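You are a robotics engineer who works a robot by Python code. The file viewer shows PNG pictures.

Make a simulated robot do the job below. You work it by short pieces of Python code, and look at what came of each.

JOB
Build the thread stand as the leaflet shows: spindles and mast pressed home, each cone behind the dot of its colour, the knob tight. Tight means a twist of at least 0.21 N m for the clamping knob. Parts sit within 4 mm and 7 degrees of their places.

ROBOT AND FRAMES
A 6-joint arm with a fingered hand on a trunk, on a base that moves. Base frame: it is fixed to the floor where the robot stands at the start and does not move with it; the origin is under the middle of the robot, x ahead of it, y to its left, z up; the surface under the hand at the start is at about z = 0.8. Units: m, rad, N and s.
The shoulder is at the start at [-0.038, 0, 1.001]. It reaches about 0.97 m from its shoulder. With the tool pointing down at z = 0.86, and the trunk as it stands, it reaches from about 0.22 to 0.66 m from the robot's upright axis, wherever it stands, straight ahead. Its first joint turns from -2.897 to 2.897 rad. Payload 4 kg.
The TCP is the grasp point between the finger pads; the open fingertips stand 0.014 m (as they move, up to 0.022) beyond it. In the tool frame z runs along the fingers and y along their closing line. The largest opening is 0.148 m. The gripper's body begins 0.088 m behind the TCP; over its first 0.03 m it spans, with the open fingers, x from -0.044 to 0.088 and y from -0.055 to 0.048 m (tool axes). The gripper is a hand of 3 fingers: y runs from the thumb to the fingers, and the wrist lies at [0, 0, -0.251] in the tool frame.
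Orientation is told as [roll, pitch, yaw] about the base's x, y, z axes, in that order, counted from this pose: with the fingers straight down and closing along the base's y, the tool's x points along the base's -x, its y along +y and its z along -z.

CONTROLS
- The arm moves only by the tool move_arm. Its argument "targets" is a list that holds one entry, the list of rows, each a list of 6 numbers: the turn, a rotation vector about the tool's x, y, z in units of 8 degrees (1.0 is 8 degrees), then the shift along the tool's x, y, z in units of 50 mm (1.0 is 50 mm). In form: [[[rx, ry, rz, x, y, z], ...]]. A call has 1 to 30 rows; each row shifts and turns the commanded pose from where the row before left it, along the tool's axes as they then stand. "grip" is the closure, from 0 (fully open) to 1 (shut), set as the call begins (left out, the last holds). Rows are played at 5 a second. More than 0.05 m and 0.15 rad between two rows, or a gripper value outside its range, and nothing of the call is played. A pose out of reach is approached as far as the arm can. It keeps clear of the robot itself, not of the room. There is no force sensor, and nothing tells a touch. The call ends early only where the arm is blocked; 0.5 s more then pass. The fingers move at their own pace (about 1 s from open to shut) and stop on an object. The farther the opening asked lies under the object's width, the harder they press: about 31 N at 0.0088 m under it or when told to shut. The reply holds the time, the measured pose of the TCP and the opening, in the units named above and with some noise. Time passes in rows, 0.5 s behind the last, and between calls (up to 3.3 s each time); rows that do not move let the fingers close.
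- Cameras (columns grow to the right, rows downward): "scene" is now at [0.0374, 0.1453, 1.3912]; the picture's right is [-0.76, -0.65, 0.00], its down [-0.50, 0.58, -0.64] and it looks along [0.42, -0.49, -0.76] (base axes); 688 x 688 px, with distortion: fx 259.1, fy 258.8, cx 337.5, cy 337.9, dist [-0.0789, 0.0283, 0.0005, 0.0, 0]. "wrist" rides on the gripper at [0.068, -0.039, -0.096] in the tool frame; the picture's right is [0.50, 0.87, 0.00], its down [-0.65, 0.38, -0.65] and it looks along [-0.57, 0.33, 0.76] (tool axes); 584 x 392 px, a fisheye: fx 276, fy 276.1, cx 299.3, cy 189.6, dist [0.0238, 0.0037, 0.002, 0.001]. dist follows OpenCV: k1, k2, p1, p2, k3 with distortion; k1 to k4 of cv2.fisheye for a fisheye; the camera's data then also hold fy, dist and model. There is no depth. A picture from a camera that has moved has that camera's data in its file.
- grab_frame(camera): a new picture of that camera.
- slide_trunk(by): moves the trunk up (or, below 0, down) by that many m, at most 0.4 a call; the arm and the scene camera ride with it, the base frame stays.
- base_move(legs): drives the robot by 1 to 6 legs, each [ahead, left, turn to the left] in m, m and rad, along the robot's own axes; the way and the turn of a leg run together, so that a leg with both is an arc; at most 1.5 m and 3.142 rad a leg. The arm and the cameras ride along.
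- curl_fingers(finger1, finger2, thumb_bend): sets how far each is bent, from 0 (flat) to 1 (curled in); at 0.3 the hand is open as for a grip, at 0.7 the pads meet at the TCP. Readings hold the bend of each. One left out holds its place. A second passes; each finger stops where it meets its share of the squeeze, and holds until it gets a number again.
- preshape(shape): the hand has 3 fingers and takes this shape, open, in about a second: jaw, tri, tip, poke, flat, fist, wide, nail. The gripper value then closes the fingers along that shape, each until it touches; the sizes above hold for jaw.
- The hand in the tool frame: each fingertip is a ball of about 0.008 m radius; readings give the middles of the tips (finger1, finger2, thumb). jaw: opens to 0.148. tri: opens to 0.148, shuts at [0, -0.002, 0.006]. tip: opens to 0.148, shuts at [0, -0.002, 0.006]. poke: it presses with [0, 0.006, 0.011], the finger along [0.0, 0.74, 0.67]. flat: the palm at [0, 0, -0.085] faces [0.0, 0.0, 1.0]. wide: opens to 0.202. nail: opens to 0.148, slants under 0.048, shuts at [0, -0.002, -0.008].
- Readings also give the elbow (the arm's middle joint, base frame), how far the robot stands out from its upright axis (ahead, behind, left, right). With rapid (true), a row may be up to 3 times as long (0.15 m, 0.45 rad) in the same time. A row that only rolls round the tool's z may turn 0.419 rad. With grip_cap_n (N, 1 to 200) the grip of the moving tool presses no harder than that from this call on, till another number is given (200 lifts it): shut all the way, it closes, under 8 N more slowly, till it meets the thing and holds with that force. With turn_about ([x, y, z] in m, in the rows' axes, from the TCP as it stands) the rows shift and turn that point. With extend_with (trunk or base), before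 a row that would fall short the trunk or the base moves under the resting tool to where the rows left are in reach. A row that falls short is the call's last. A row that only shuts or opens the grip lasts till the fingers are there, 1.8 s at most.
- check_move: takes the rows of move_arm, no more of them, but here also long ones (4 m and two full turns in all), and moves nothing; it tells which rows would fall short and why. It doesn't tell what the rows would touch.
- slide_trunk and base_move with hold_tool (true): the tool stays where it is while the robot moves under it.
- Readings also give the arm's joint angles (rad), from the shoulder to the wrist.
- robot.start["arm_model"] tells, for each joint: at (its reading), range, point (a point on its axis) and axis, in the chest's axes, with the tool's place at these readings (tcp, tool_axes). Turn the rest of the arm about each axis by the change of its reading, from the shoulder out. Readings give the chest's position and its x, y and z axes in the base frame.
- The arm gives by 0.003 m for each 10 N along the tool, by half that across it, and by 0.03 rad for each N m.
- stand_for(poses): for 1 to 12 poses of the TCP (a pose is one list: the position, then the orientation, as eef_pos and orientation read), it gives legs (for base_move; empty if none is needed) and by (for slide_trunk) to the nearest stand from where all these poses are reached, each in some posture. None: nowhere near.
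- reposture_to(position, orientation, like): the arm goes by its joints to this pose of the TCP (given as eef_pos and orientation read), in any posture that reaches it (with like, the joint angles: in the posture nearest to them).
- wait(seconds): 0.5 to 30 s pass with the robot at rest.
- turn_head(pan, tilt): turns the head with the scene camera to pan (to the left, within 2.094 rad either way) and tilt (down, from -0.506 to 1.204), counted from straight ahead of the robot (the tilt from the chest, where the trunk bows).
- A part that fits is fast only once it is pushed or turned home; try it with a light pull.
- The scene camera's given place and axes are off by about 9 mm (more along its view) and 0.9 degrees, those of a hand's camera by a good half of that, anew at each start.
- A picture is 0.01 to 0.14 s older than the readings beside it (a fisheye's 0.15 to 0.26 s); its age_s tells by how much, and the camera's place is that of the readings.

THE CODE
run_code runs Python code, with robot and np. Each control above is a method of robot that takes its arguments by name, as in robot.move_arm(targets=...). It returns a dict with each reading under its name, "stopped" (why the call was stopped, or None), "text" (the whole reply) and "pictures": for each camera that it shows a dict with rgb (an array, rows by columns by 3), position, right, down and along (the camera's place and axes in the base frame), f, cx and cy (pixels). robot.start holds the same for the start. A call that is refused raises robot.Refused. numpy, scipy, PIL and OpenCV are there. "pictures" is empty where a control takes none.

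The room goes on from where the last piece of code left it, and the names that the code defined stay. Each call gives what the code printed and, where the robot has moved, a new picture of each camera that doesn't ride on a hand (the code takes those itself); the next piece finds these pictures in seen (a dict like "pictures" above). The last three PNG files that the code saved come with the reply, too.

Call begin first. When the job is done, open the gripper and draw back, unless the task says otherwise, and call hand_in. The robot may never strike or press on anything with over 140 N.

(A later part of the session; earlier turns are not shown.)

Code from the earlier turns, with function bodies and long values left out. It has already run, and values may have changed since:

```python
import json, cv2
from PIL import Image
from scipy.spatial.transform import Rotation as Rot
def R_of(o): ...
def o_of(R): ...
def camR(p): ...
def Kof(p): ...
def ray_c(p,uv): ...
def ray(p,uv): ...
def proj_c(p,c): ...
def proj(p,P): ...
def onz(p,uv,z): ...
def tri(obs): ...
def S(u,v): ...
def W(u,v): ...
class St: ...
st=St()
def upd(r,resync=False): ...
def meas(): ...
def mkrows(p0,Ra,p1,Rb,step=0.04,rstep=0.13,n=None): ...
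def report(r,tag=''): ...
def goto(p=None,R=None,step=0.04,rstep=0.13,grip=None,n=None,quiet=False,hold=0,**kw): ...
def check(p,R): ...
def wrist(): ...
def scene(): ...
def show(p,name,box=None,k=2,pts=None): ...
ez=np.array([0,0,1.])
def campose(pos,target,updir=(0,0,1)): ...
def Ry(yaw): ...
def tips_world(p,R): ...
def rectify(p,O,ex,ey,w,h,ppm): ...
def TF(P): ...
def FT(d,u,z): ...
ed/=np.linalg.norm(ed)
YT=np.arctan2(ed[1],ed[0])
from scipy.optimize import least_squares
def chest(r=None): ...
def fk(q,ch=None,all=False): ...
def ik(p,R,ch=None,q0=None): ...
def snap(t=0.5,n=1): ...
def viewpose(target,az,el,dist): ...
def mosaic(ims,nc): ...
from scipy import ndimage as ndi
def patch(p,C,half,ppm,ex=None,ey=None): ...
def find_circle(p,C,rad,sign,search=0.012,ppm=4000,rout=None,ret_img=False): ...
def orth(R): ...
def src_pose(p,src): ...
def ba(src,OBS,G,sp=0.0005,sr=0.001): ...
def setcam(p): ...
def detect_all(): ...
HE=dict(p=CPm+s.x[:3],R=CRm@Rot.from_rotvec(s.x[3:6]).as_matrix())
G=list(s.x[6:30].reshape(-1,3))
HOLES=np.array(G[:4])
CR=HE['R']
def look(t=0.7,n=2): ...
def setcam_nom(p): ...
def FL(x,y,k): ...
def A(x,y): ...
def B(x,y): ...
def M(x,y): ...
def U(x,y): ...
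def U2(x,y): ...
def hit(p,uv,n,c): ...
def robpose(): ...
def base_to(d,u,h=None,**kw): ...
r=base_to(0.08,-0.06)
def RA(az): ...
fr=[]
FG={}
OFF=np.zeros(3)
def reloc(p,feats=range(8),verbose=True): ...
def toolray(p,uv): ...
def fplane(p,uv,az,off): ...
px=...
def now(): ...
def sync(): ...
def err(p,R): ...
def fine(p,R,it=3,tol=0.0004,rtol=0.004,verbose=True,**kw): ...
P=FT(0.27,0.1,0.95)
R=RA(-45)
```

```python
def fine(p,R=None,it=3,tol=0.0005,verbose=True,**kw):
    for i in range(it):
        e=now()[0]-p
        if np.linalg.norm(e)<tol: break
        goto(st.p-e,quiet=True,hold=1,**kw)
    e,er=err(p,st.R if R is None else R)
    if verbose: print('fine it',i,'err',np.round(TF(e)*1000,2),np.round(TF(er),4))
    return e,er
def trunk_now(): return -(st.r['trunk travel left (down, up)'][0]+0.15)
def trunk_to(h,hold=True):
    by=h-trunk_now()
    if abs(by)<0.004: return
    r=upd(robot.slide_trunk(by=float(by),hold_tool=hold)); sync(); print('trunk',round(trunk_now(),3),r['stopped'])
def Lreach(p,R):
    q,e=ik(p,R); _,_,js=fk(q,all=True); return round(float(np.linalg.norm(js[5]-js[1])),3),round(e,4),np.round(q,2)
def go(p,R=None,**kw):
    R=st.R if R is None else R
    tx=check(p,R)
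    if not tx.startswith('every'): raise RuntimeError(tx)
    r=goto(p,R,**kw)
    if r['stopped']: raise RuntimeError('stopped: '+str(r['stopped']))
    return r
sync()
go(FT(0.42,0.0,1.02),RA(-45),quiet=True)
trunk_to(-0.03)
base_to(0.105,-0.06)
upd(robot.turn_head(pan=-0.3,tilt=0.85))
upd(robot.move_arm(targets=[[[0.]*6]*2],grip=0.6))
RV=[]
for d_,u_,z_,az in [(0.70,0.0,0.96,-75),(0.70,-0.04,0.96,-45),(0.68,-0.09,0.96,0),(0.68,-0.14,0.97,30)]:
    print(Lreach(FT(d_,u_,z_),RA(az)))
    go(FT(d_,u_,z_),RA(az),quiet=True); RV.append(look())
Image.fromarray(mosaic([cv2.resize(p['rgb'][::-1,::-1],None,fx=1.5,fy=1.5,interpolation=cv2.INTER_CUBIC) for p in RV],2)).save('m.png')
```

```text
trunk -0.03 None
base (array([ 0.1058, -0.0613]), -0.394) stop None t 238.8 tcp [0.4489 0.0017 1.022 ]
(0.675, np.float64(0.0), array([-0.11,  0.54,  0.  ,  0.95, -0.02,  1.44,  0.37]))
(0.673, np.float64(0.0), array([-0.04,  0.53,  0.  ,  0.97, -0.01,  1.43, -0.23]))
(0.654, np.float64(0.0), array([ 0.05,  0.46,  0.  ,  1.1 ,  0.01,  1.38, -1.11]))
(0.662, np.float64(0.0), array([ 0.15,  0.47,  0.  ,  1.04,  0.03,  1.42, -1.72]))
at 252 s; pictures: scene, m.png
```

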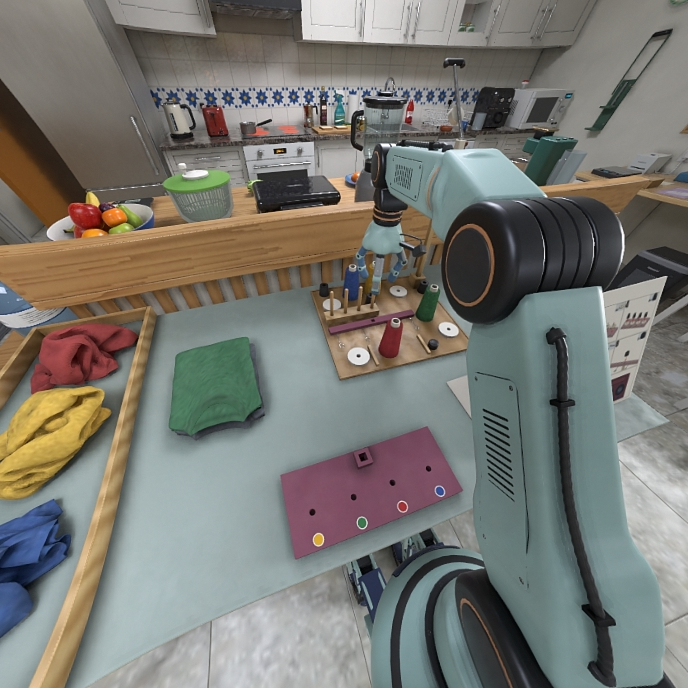

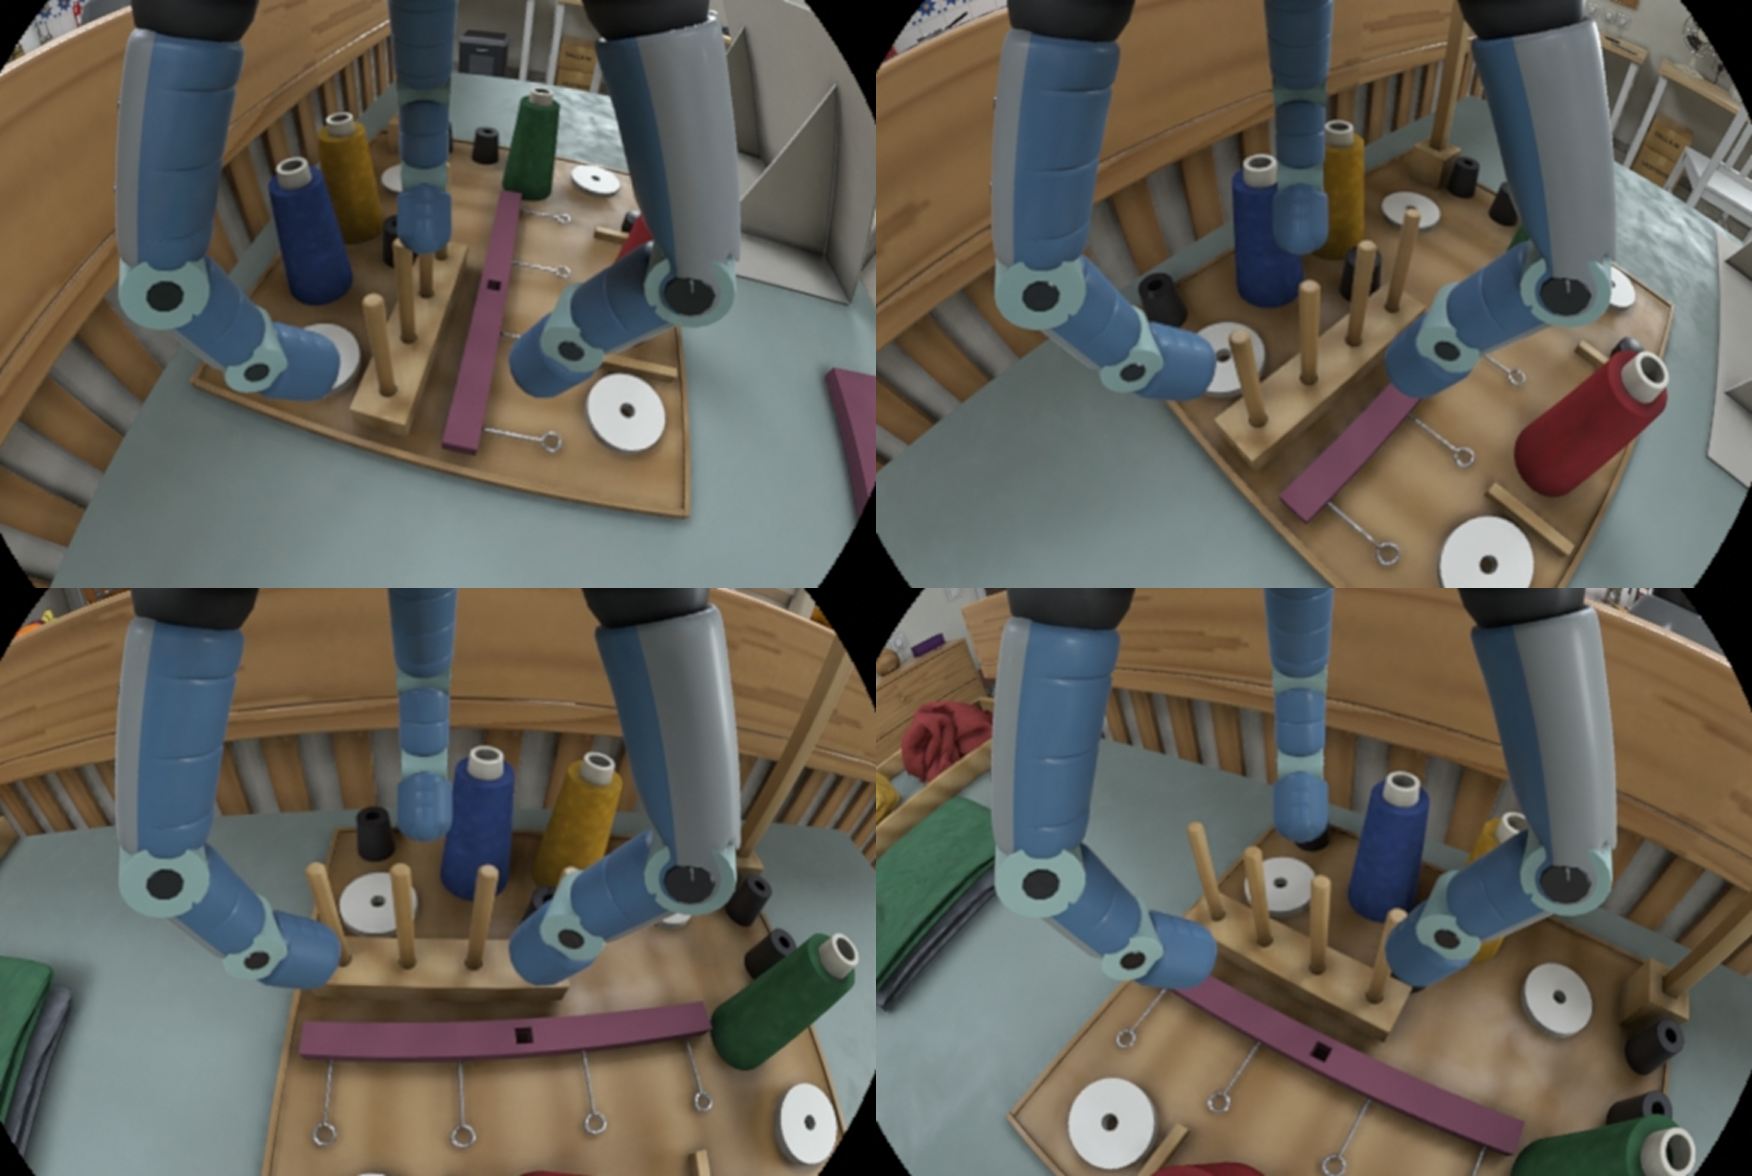

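```python
def vplane(p,C,axis=ez):
    v=C-p['position']; v=v-axis*(v@axis); v/=np.linalg.norm(v); ex=np.cross(v,axis)  # right
    return ex,v
def vview(p,C,w,z0,z1,ppm=5000,grid=None,axis=ez):
    ex,v=vplane(p,C,axis); O=C+axis*(z1-C@axis if axis is ez else z1)-ex*w/2
    im=rectify(p,O,ex,-axis,w,z1-z0,ppm).copy()
    if grid is not None:
        for x in grid:
            c=int(round((w/2+x)*ppm)); im[::4,c]=(0,255,255)
        for z in np.arange(np.ceil(z0*100)/100,z1,0.01):
            r_=int(round((z1-z)*ppm))
            if r_<im.shape[0]: im[r_,:12]=(255,255,0); cv2.putText(im,f'{z:.2f}',(13,r_+4),0,0.35,(255,255,0),1)
    return im
SP=[FT(0.7345,-0.040,0.87),FT(0.7333,-0.0822,0.87),FT(0.7322,-0.1242,0.87),FT(0.731,-0.166,0.87)]
Image.fromarray(mosaic([vview(p,C,0.03,0.81,0.92,6000,[-0.005,0.005]) for C in SP for p in RV],8)).save('m.png')
```

```text
at 252 s; pictures: m.png
```

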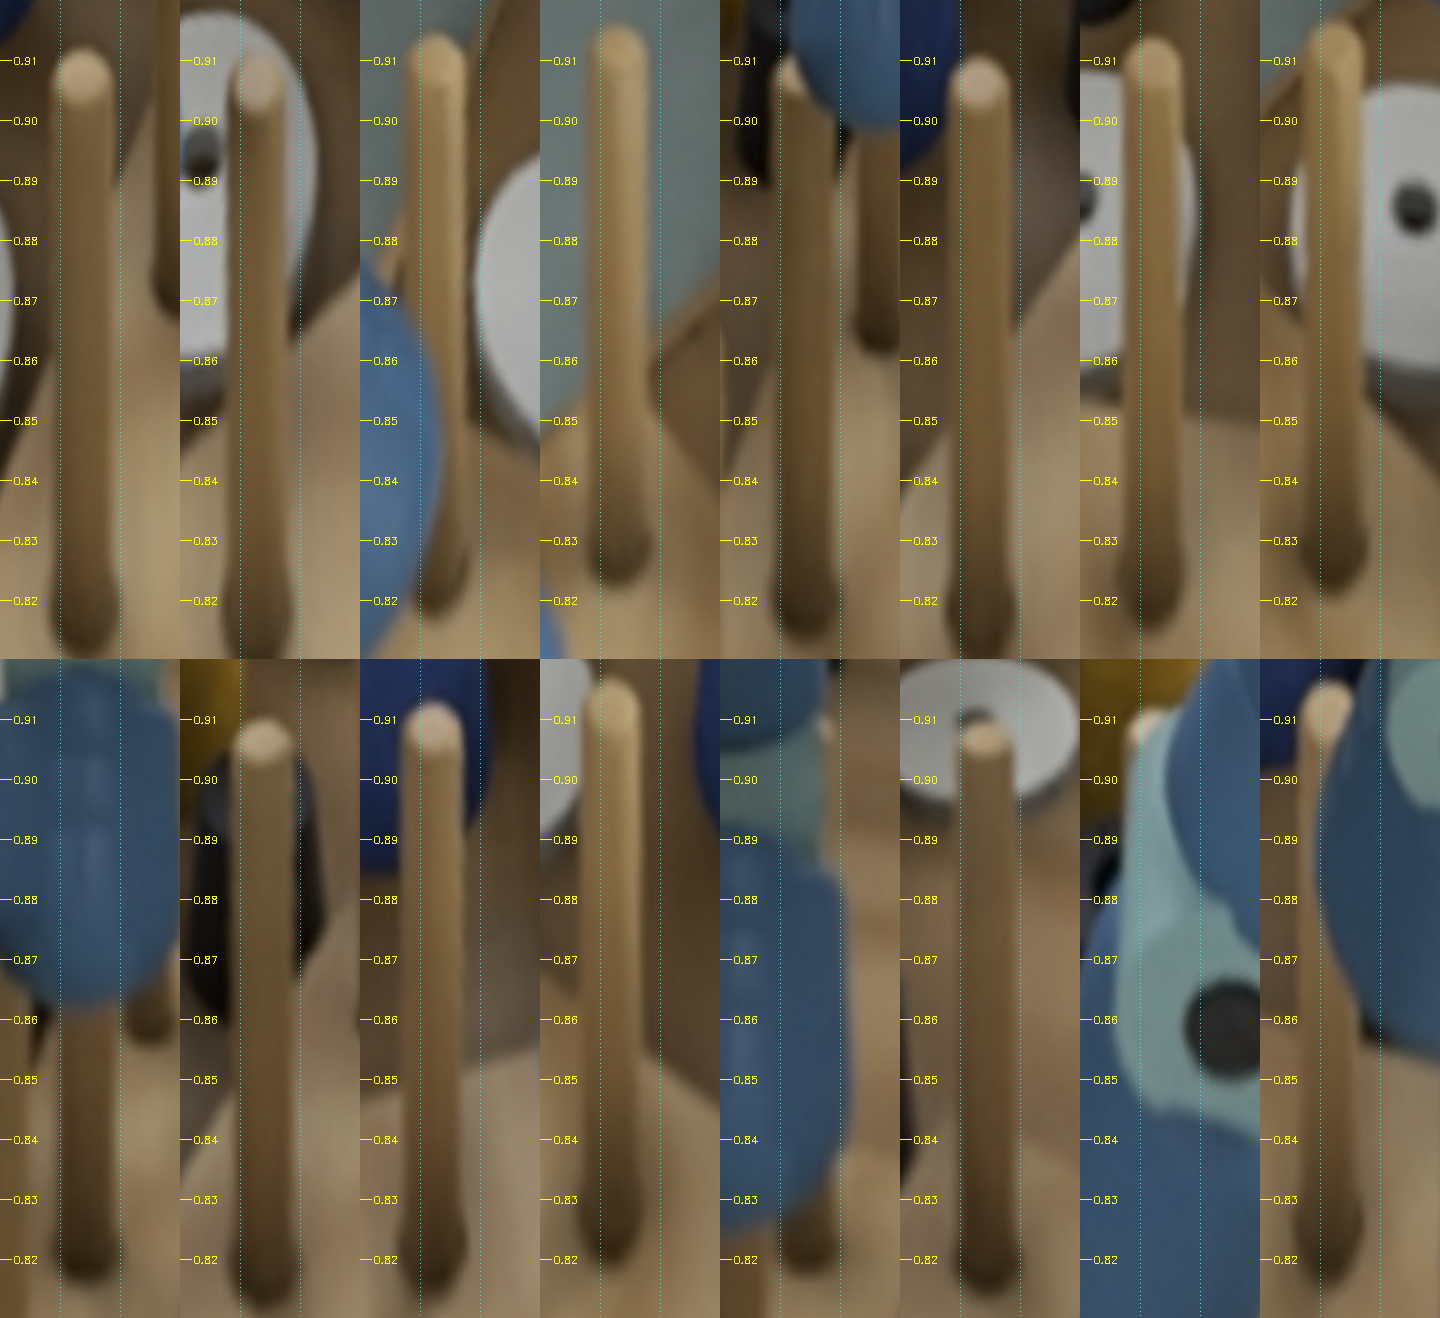

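```python
def band_center(im,ppm,r,search=0.005):
    g=ndi.gaussian_filter(im.astype(np.float32),(0,1,0))
    gx=np.linalg.norm(np.gradient(np.log(g+8),axis=1),axis=2)
    prof=np.median(np.minimum(gx,0.04),0)*0.5+np.minimum(gx,0.04).mean(0)*0.5
    n=im.shape[1]; c0=n/2; cs=np.arange(-search*ppm,search*ppm,0.25)
    f=lambda x:np.interp(x,np.arange(n),ndi.gaussian_filter1d(prof,1.5))
    sc=f(c0+cs-r*ppm)+f(c0+cs+r*ppm)
    return cs[sc.argmax()]/ppm,float(sc.max())
def fit_vert(views,C,r,z0,z1,search=0.005,verbose=True):
    A=[];b=[]
    for p in views:
        im=vview(p,C,2*(r+search)+0.006,z0,z1,5000); o,sc=band_center(im,5000,r,search)
        A.append(vplane(p,C)[0][:2]); b.append(o)
    A=np.array(A); b=np.array(b); x=np.linalg.lstsq(A,b,rcond=0.05)[0]
    if verbose: print('offs',np.round(b*1000,2),'res',np.round((b-A@x)*1000,2),'->',TF(C+np.r_[x,0]))
    return C+np.r_[x,0]
SP[0]=fit_vert(RV,SP[0],0.005,0.87,0.902)
SP[1]=fit_vert(RV,SP[1],0.005,0.85,0.895)
SP[2]=fit_vert(RV[1:],SP[2],0.005,0.85,0.9)
SP[3]=SP[2]+(SP[2]-SP[0])/2; print(TF(SP[3]))
for p in RV: print(np.round(TF(p['fp']-p['tp'])*1000,1),Rot.from_matrix(p['fR']@p['tR'].T).as_rotvec())
print(st.r['chest position'],st.r['chest axes'],st.r['robot x, y, heading'])
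upd(robot.move_arm(targets=[[[0.]*6]*2],grip=0.72))
P=SP[0].copy(); P[2]=0.935
go(FT(0.70,-0.05,0.96),RA(-45),quiet=True); go(P,RA(-45)); fine(P)
p=look(); show(p['rgb'][::-1,::-1],'w.png'); fit_vert([p],SP[0],0.005,0.85,0.9)
```

```text
offs [-1.8 -2.4 -2.6 -2.2] res [-0.35  0.25  0.16 -0.32] -> [ 0.7346 -0.037   0.87  ]
offs [-1.2 -1.8 -3.  -2.6] res [-0.27  0.22  0.06 -0.16] -> [ 0.7332 -0.0791  0.87  ]
offs [-1.4 -3.  -3.2] res [-0.04  0.06 -0.04] -> [ 0.7317 -0.1209  0.87  ]
[ 0.7303 -0.1629  0.87  ]
[ 1.4  2.9 -0.7] [-0.0012 -0.0014  0.0021]
[ 1.3  1.3 -1.8] [ 0.0006  0.0009 -0.0007]
[ 1.1  1.7 -0.7] [ 0.0002  0.0018 -0.0008]
[ 1.3  2.7 -0.1] [-0.     -0.001   0.0006]
[0.0174, -0.071, 0.9749] [[0.9011, -0.3805, -0.208], [0.389, 0.9212, 0.0], [0.1916, -0.0809, 0.9781]] [0.074, -0.0976, -0.394]
 t 256.7 pos [ 0.6609 -0.3199  0.9334] ori [-0.007 -0.002 -1.706] err mm [-2.2 -1.5 -1.6] rot [-0.001  0.007  0.   ] open 0.0431 stop None
fine it 2 err [-0.32  0.37  0.85] [-0.0018  0.0028 -0.0011]
offs [-1.] res [0.] -> [ 0.7353 -0.0363  0.87  ]
at 259 s; pictures: scene, w.png
```

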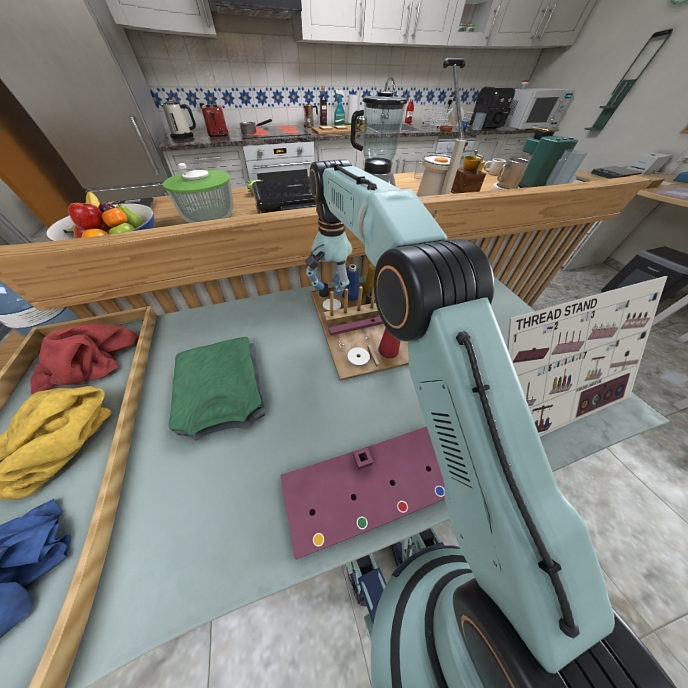

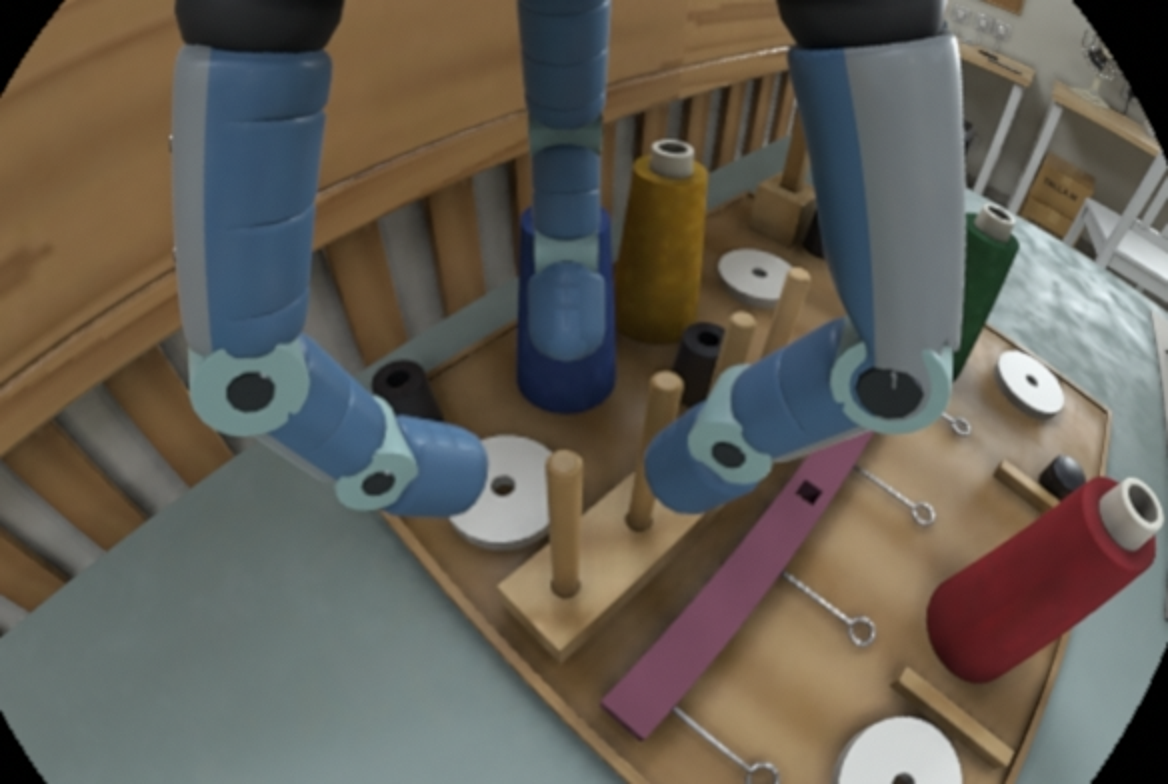

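```python
def grip(g,n=3,**kw):
    r=upd(robot.move_arm(targets=[[[0.]*6]*n],grip=float(g),**kw)); print('grip',g,'open',r['opening'],'tips',np.array(r['fingertips']).ravel()*1000,'stop',r['stopped']); return r
def zz(P,z): P=np.array(P,float); P[2]=z; return P
def axisview(p,z0=-0.06,z1=0.09,w=0.04,ppm=5000,grid=(-0.005,0.005),C=None):
    """view on the plane through the tool axis facing the camera; rows = tool z from z0 to z1"""
    t,R=p['fp'],p['fR']; C=t if C is None else t+R@C; ax=-R[:,2]
    ex,v=vplane(p,C,ax); O=C+R[:,2]*z0-ex*w/2
    im=rectify(p,O,ex,R[:,2],w,z1-z0,ppm).copy()
    if grid is not None:
        for x in grid: im[::4,int(round((w/2+x)*ppm))]=(0,255,255)
        for z in np.arange(np.ceil(z0*100)/100,z1,0.01):
            r_=int(round((z-z0)*ppm))
            if r_<im.shape[0]: im[r_,:12]=(255,255,0); cv2.putText(im,f'{z:.2f}',(13,r_+4),0,0.35,(255,255,0),1)
    return im
grip(0.8)
P=zz(SP[0]+np.array(FT(0.0004,0.0004,0)),0.875)
go(st.p+(P-now()[0]),step=0.015); fine(P)
pa=look()
grip(1.0,n=6)
pb=look(); print(err(P,st.R))
show(pb['rgb'][::-1,::-1],'w.png')
Image.fromarray(np.hstack([axisview(pa),axisview(pb)])).save('m.png')
```

```text
grip 0.8 open 0.0296 tips [ 18.7  11.3   5.3 -19.3  11.    5.9  -0.3 -22.5   5.7] stop None
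 t 261.7 pos [ 0.6628 -0.3181  0.8745] ori [-0.007 -0.002 -1.706] err mm [-1.1 -0.  -0.5] rot [-0.001  0.007  0.   ] open 0.0296 stop None
fine it 2 err [-0.65  0.05  0.56] [-0.0035  0.0037 -0.    ]
grip 1.0 open 0.0058 tips [ 8.4  5.8  4.7 -7.8  4.3  5.  -0.5 -8.8  4.8] stop None
(array([-0.0005,  0.0003,  0.0006]), array([-0.0018,  0.0048, -0.    ]))
at 267 s; pictures: scene, w.png, m.png
```

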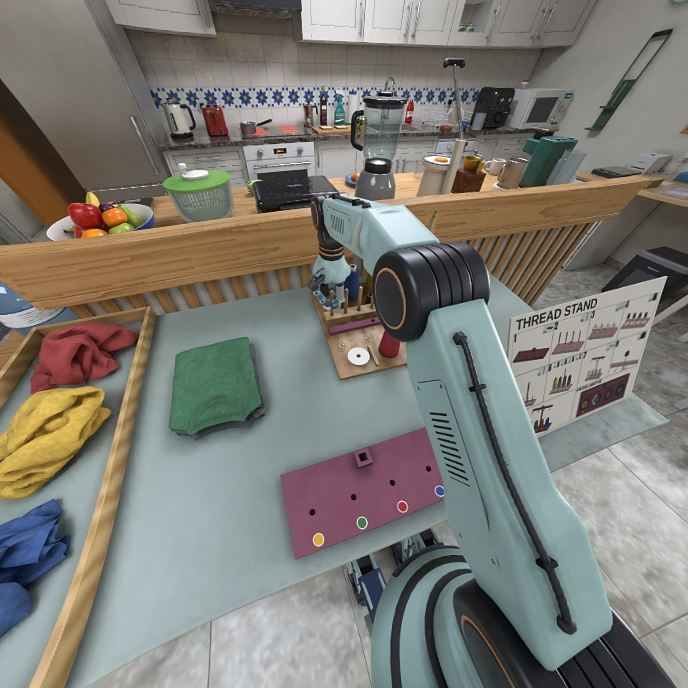

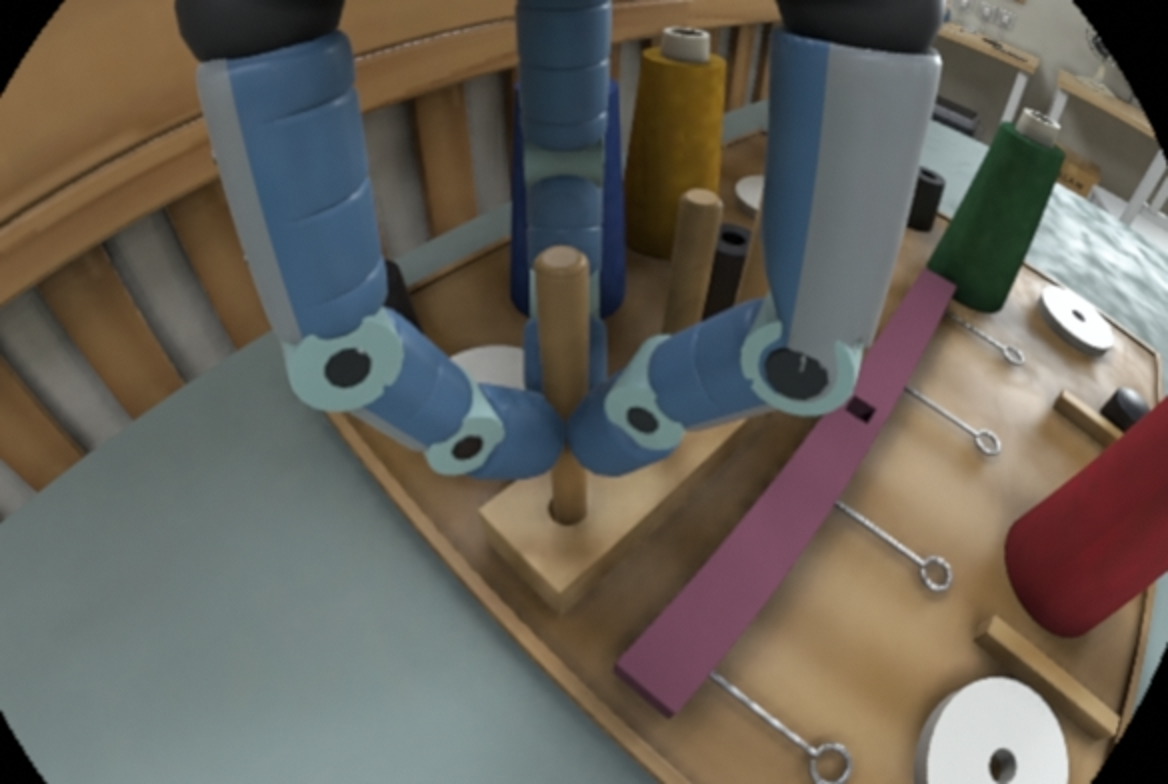

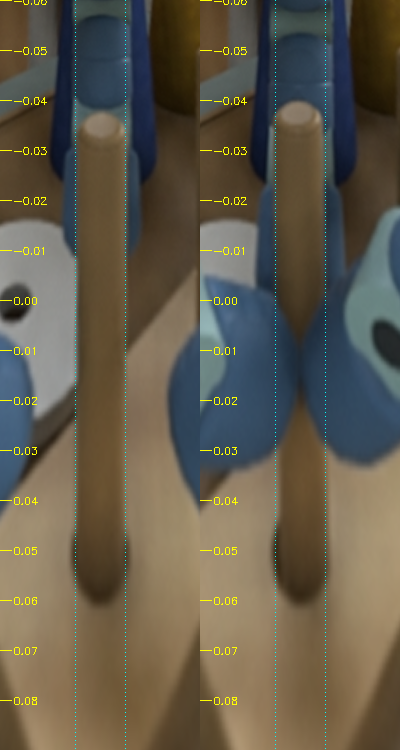

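```python
go(st.p+ez*0.012,step=0.004); pc=look()
go(st.p+ez*0.028,step=0.007); pd=look(); print(st.r['opening'],st.r['fingertips'])
show(pd['rgb'][::-1,::-1],'w.png')
Image.fromarray(np.hstack([axisview(x,ppm=7000) for x in (pa,pb,pc,pd)])).save('m.png')
```

```text
t 268.1 pos [ 0.6628 -0.3202  0.8869] ori [-0.005 -0.002 -1.706] err mm [-0.6 -2.  -0.9] rot [-0.001  0.005  0.   ] open 0.0058 stop None
 t 270.0 pos [ 0.6622 -0.3197  0.9157] ori [-0.005 -0.002 -1.706] err mm [-1.2 -1.5 -0.1] rot [-0.001  0.005  0.   ] open 0.0058 stop None
0.0058 [[0.0084, 0.0058, 0.0047], [-0.0078, 0.0043, 0.005], [-0.0005, -0.0088, 0.0048]]
at 271 s; pictures: scene, w.png, m.png
```

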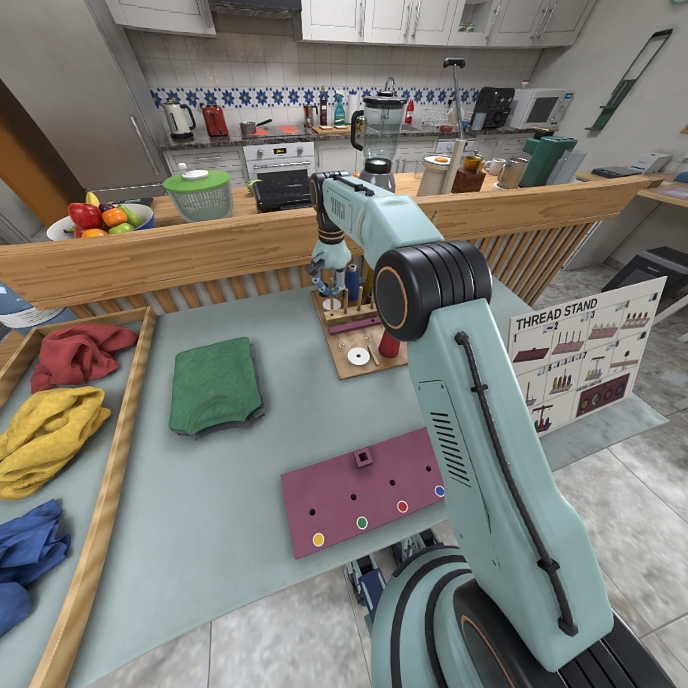

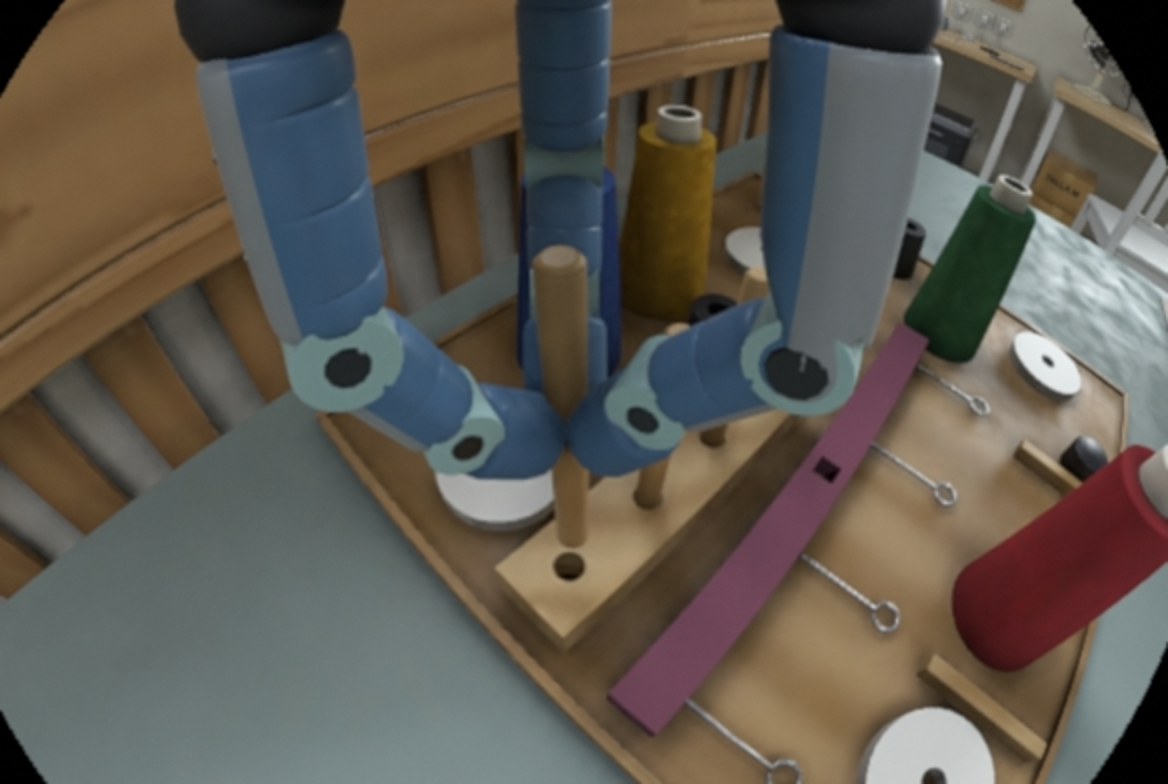

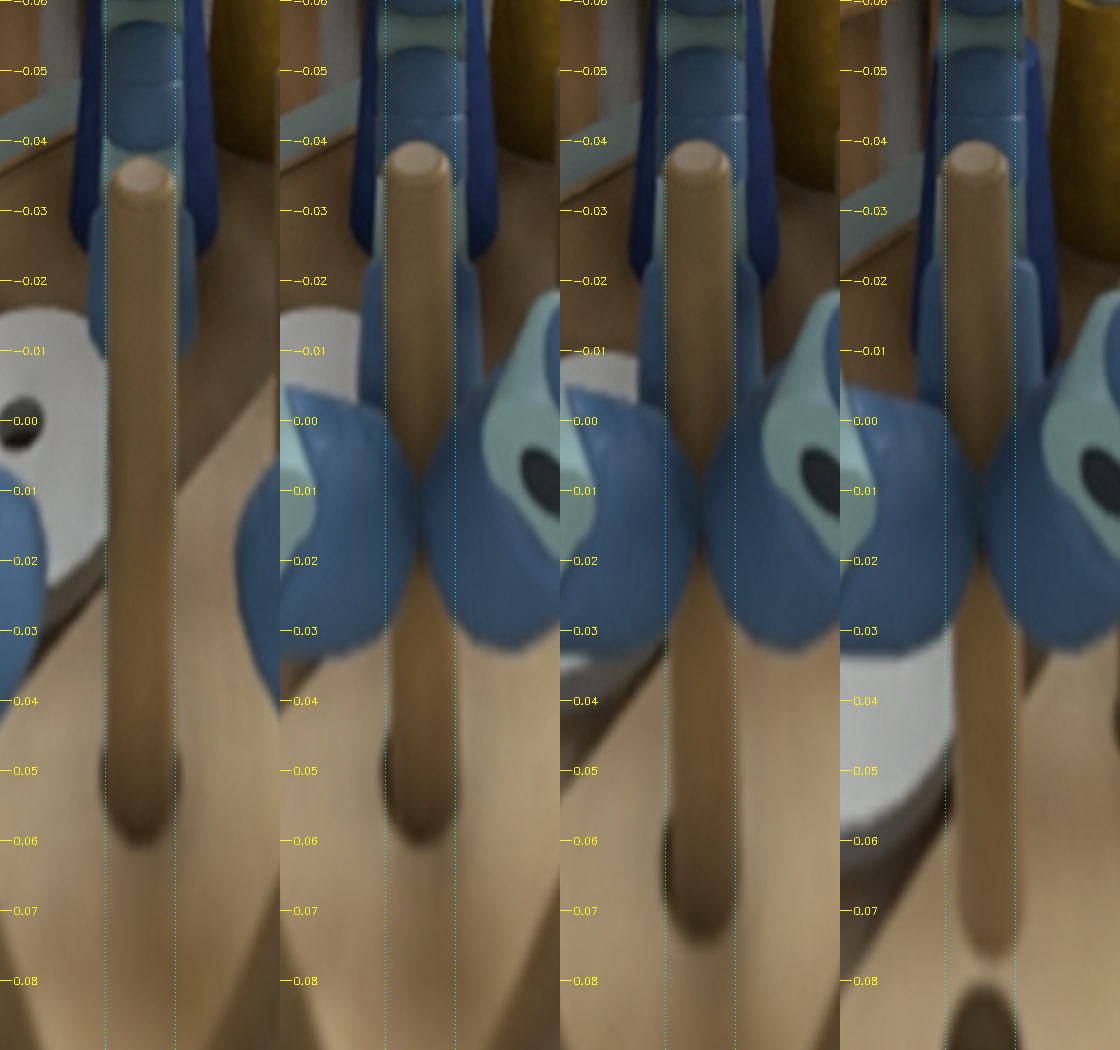

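```python
go(FT(0.68,-0.03,0.93),step=0.02,quiet=True)
go(FT(0.50,0.03,0.97),RA(0),quiet=True)
base_to(0.02,-0.03)
go(zz(HOLES[0],0.95),RA(0),quiet=True)
go(zz(HOLES[0],0.90),RA(0),step=0.02)
p=look(); x=reloc(p); print(st.r['opening'])
show(p['rgb'][::-1,::-1],'w.png')
Image.fromarray(axisview(p,z1=0.11,ppm=7000)).save('m.png')
```

```text
base (array([ 0.018 , -0.0305]), -0.401) stop None t 275.0 tcp [0.4143 0.0585 0.9705]
 t 277.6 pos [0.2952 0.0221 0.9009] ori [-0.002  0.002 -0.916] err mm [-3.3  1.5  0.9] rot [0.    0.003 0.005] open 0.0058 stop None
reloc [1, 2, 3, 4, 5, 6] d,u,z mm [3.08 0.48 0.36] yaw -0.0003 px 0.05
0.0058
at 278 s; pictures: scene, w.png, m.png
```

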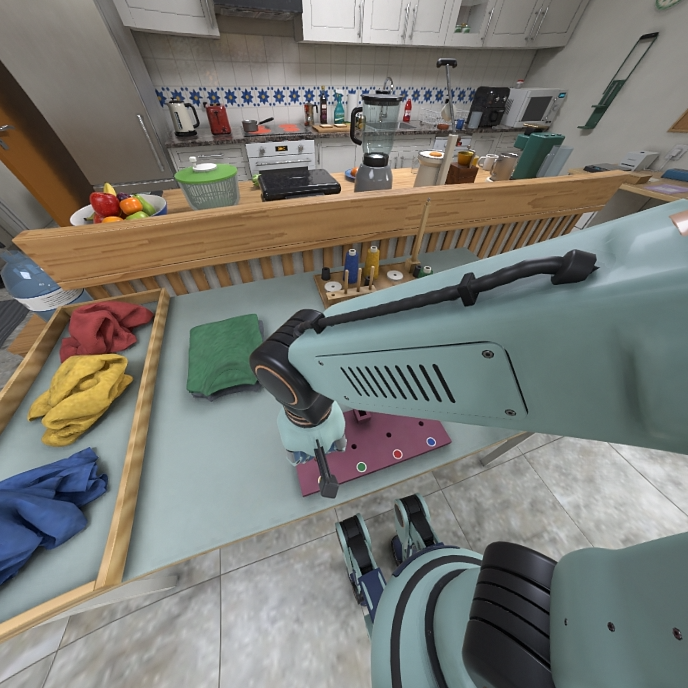

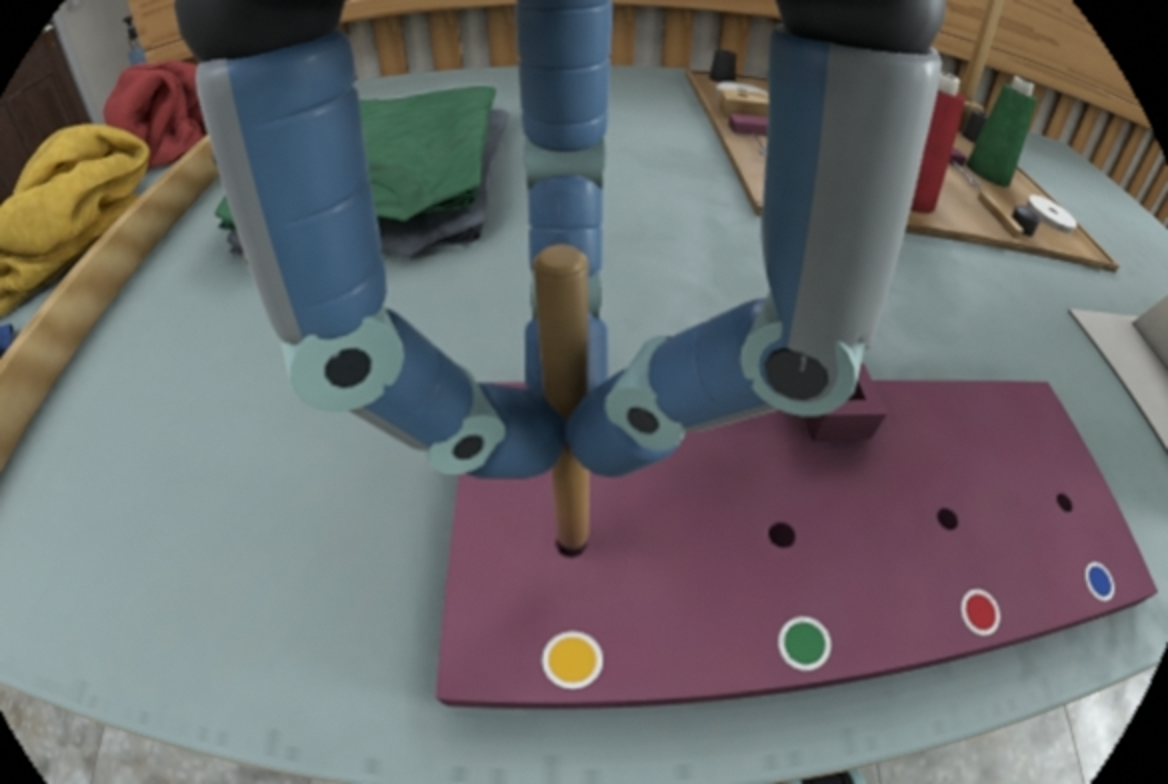

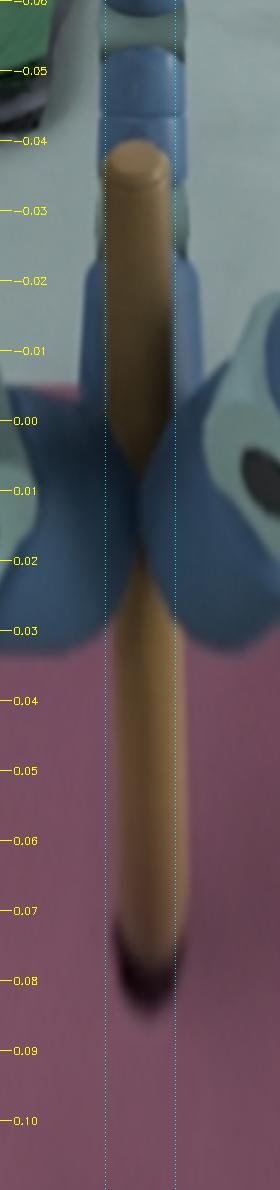

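```python
CH=np.array([HE['p'][0],HE['p'][1],0]); DC=np.linalg.norm(CH); CH/=DC     # tool-frame unit vector toward the camera
RT=np.cross(-CH,-ez)                                                     # tool-frame 'right' in axisview
print(CH,RT,DC,HE['p'], p['fR'].T@vplane(p,p['fp'],-p['fR'][:,2])[0])
def rot_between(a,b):
    a=a/np.linalg.norm(a); b=b/np.linalg.norm(b); v=np.cross(a,b); s_=np.linalg.norm(v)
    return np.eye(3) if s_<1e-9 else Rot.from_rotvec(v/s_*np.arctan2(s_,a@b)).as_matrix()
def plumb(Rn,a): return rot_between(Rn@a,-ez)@Rn
def lat_at(p,r,z0,z1,search=0.004):
    im=axisview(p,z0,z1,w=2*(r+search)+0.006,grid=None); return band_center(im,5000,r,search)[0]
def spindle_inhand(p,xb=0.0003,zb=0.0687):
    l0=lat_at(p,0.005,-0.032,-0.022); l1=lat_at(p,0.005,0.04,0.06)
    sl=(l1-l0)/0.077; lb=l1+sl*(zb-0.05)
    b=RT*lb+CH*xb+ez*zb; a=RT*sl+CH*xb/0.064+ez
    print('lat top',round(l0*1000,2),'lat bottom',round(lb*1000,2),'tilt',round(sl,4)); return b,a/np.linalg.norm(a)
OFF=x[:3].copy()
b,a=spindle_inhand(p)
def place_pt(b,target,it=3,tol=0.0003,feats=range(8),verbose=True):
    """servo the tool-frame point b onto map point target, using the plate marks seen by the wrist camera"""
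    global OFF
    for i in range(it+1):
        p=look(n=2); x=reloc(p,feats,verbose=False)
        if x is not None: OFF=x[:3].copy()
        e=p['fp']+p['fR']@b-(target+OFF)
        if verbose: print(' err d,u,z',np.round(TF(e)*1000,2),'OFF',np.round(TF(OFF)*1000,2),x is not None)
        if i==it or (np.linalg.norm(e[:2])<tol and abs(e[2])<0.0007): break
        goto(st.p-e,quiet=True,hold=1)
    return p,e
Rp=plumb(RA(0),a)
go(HOLES[0]+OFF+ez*0.006-Rp@b,Rp,step=0.01)
p,e=place_pt(b,HOLES[0]+ez*0.0015,feats=[1,2,3,4,5,6,7])
print('axis tilt',TF(p['fR']@a))
Image.fromarray(axisview(p,z0=0.02,z1=0.10,ppm=10000)).save('m.png')
show(p['rgb'][::-1,::-1],'w.png',(245,220,325,300),10)
```

```text
[ 0.8601 -0.5101  0.    ] [-0.5101 -0.8601  0.    ] 0.08179800737699847 [ 0.0704 -0.0417 -0.0929] [-0.5101 -0.8601  0.    ]
lat top -0.6 lat bottom 2.13 tilt 0.0286
 t 278.8 pos [0.3    0.0216 0.8928] ori [ 0.023  0.009 -0.917] err mm [-1.6  1.6  1.6] rot [-0.004  0.002  0.004] open 0.0058 stop None
 err d,u,z [-0.37  0.02  5.85] OFF [2.16 0.62 0.3 ] True
 err d,u,z [-0.39  0.19 -0.74] OFF [3.08 0.63 0.42] True
 err d,u,z [-0.4   0.17 -0.74] OFF [3.09 0.65 0.42] True
 err d,u,z [ 0.57 -0.09  0.36] OFF [2.95 0.55 0.74] True
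axis tilt [ 0.0015 -0.004  -1.    ]
at 283 s; pictures: scene, m.png, w.png
```

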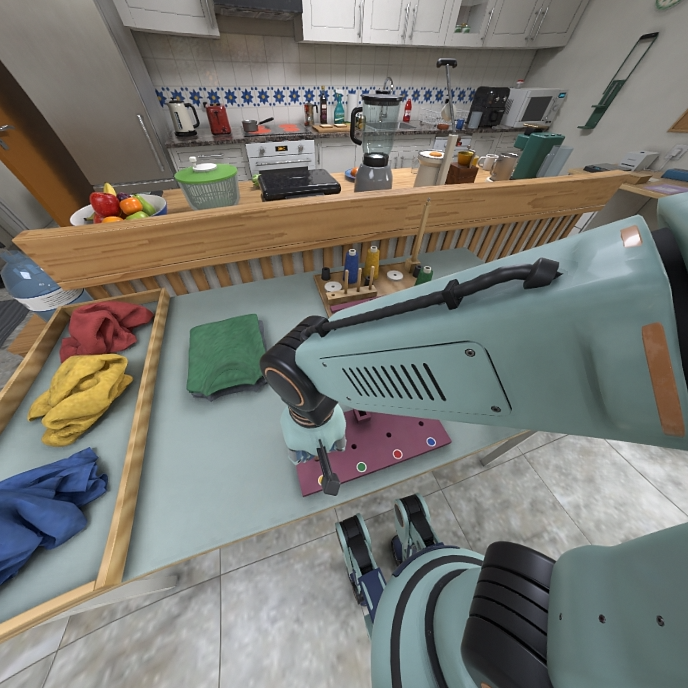

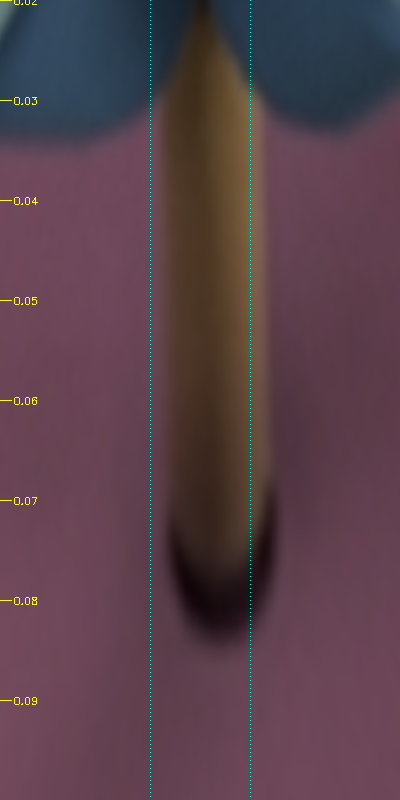

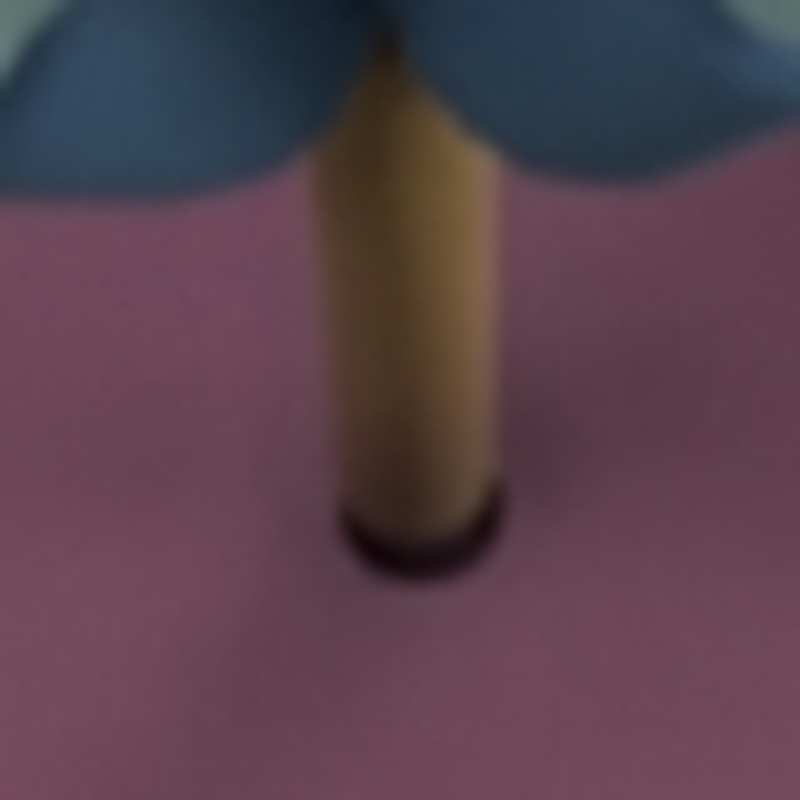

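```python
def top_app(p,z0=-0.06,z1=-0.01,lat=0.0):
    im=axisview(p,z0,z1,w=0.004,ppm=10000,grid=None,C=RT*lat).astype(np.float32).mean(1)
    f=ndi.gaussian_filter1d((im[:,0]-im[:,2])/(im.sum(1)+10),3); g=np.gradient(f)
    return z0+g.argmax()/10000
def descend(b,target,steps,feats,probe=None,dirn=None):
    out=[]
    for s_ in steps:
        goto(st.p-ez*s_,quiet=True,step=0.002)
        p=look(0.5,1); x=reloc(p,feats,verbose=False); o=OFF if x is None else x[:3]
        e=p['fp']+p['fR']@b-(target+o)
        print('cmd z',round(st.p[2],4),'lag mm',np.round(TF(p['fp']-st.p)*1000,1),'tip',np.round(TF(e)*1000,1),'eefz',p['tp'][2],'tips z',[t[2] for t in st.r['fingertips']],'' if probe is None else probe(p),st.r['stopped'] or '')
        out.append(p)
    return out
F0=[1,2,3,4,5,6,7]
print(top_app(p))
goto(st.p-ed*0.0003,quiet=True)
ps=descend(b,HOLES[0],[0.002]*5,F0,lambda p:round(top_app(p),4))
Image.fromarray(np.hstack([axisview(x,ppm=6000) for x in ps])).save('m.png')
```

```text
-0.039999999999999994
cmd z 0.8848 lag mm [-0.5 -0.3 -0.2] tip [ 0.4 -1.  -0.8] eefz 0.8833 tips z [0.0056, 0.005, 0.0051] -0.0398 
cmd z 0.8828 lag mm [-1.  -0.3  0. ] tip [ 0.2 -1.  -2.9] eefz 0.8823 tips z [0.0056, 0.005, 0.0051] -0.0398 
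cmd z 0.8808 lag mm [-0.4  1.2 -0.2] tip [ 0.5 -0.1 -4.7] eefz 0.8816 tips z [0.0056, 0.005, 0.0051] -0.0399 
cmd z 0.8788 lag mm [-1.   0.   0.1] tip [ 0.3 -1.  -6.7] eefz 0.8781 tips z [0.0056, 0.005, 0.0051] -0.0398 
cmd z 0.8768 lag mm [-1.1  0.1 -0.3] tip [ 0.1 -1.  -9. ] eefz 0.8768 tips z [0.0056, 0.005, 0.0051] -0.0398
at 289 s; pictures: scene, m.png
```

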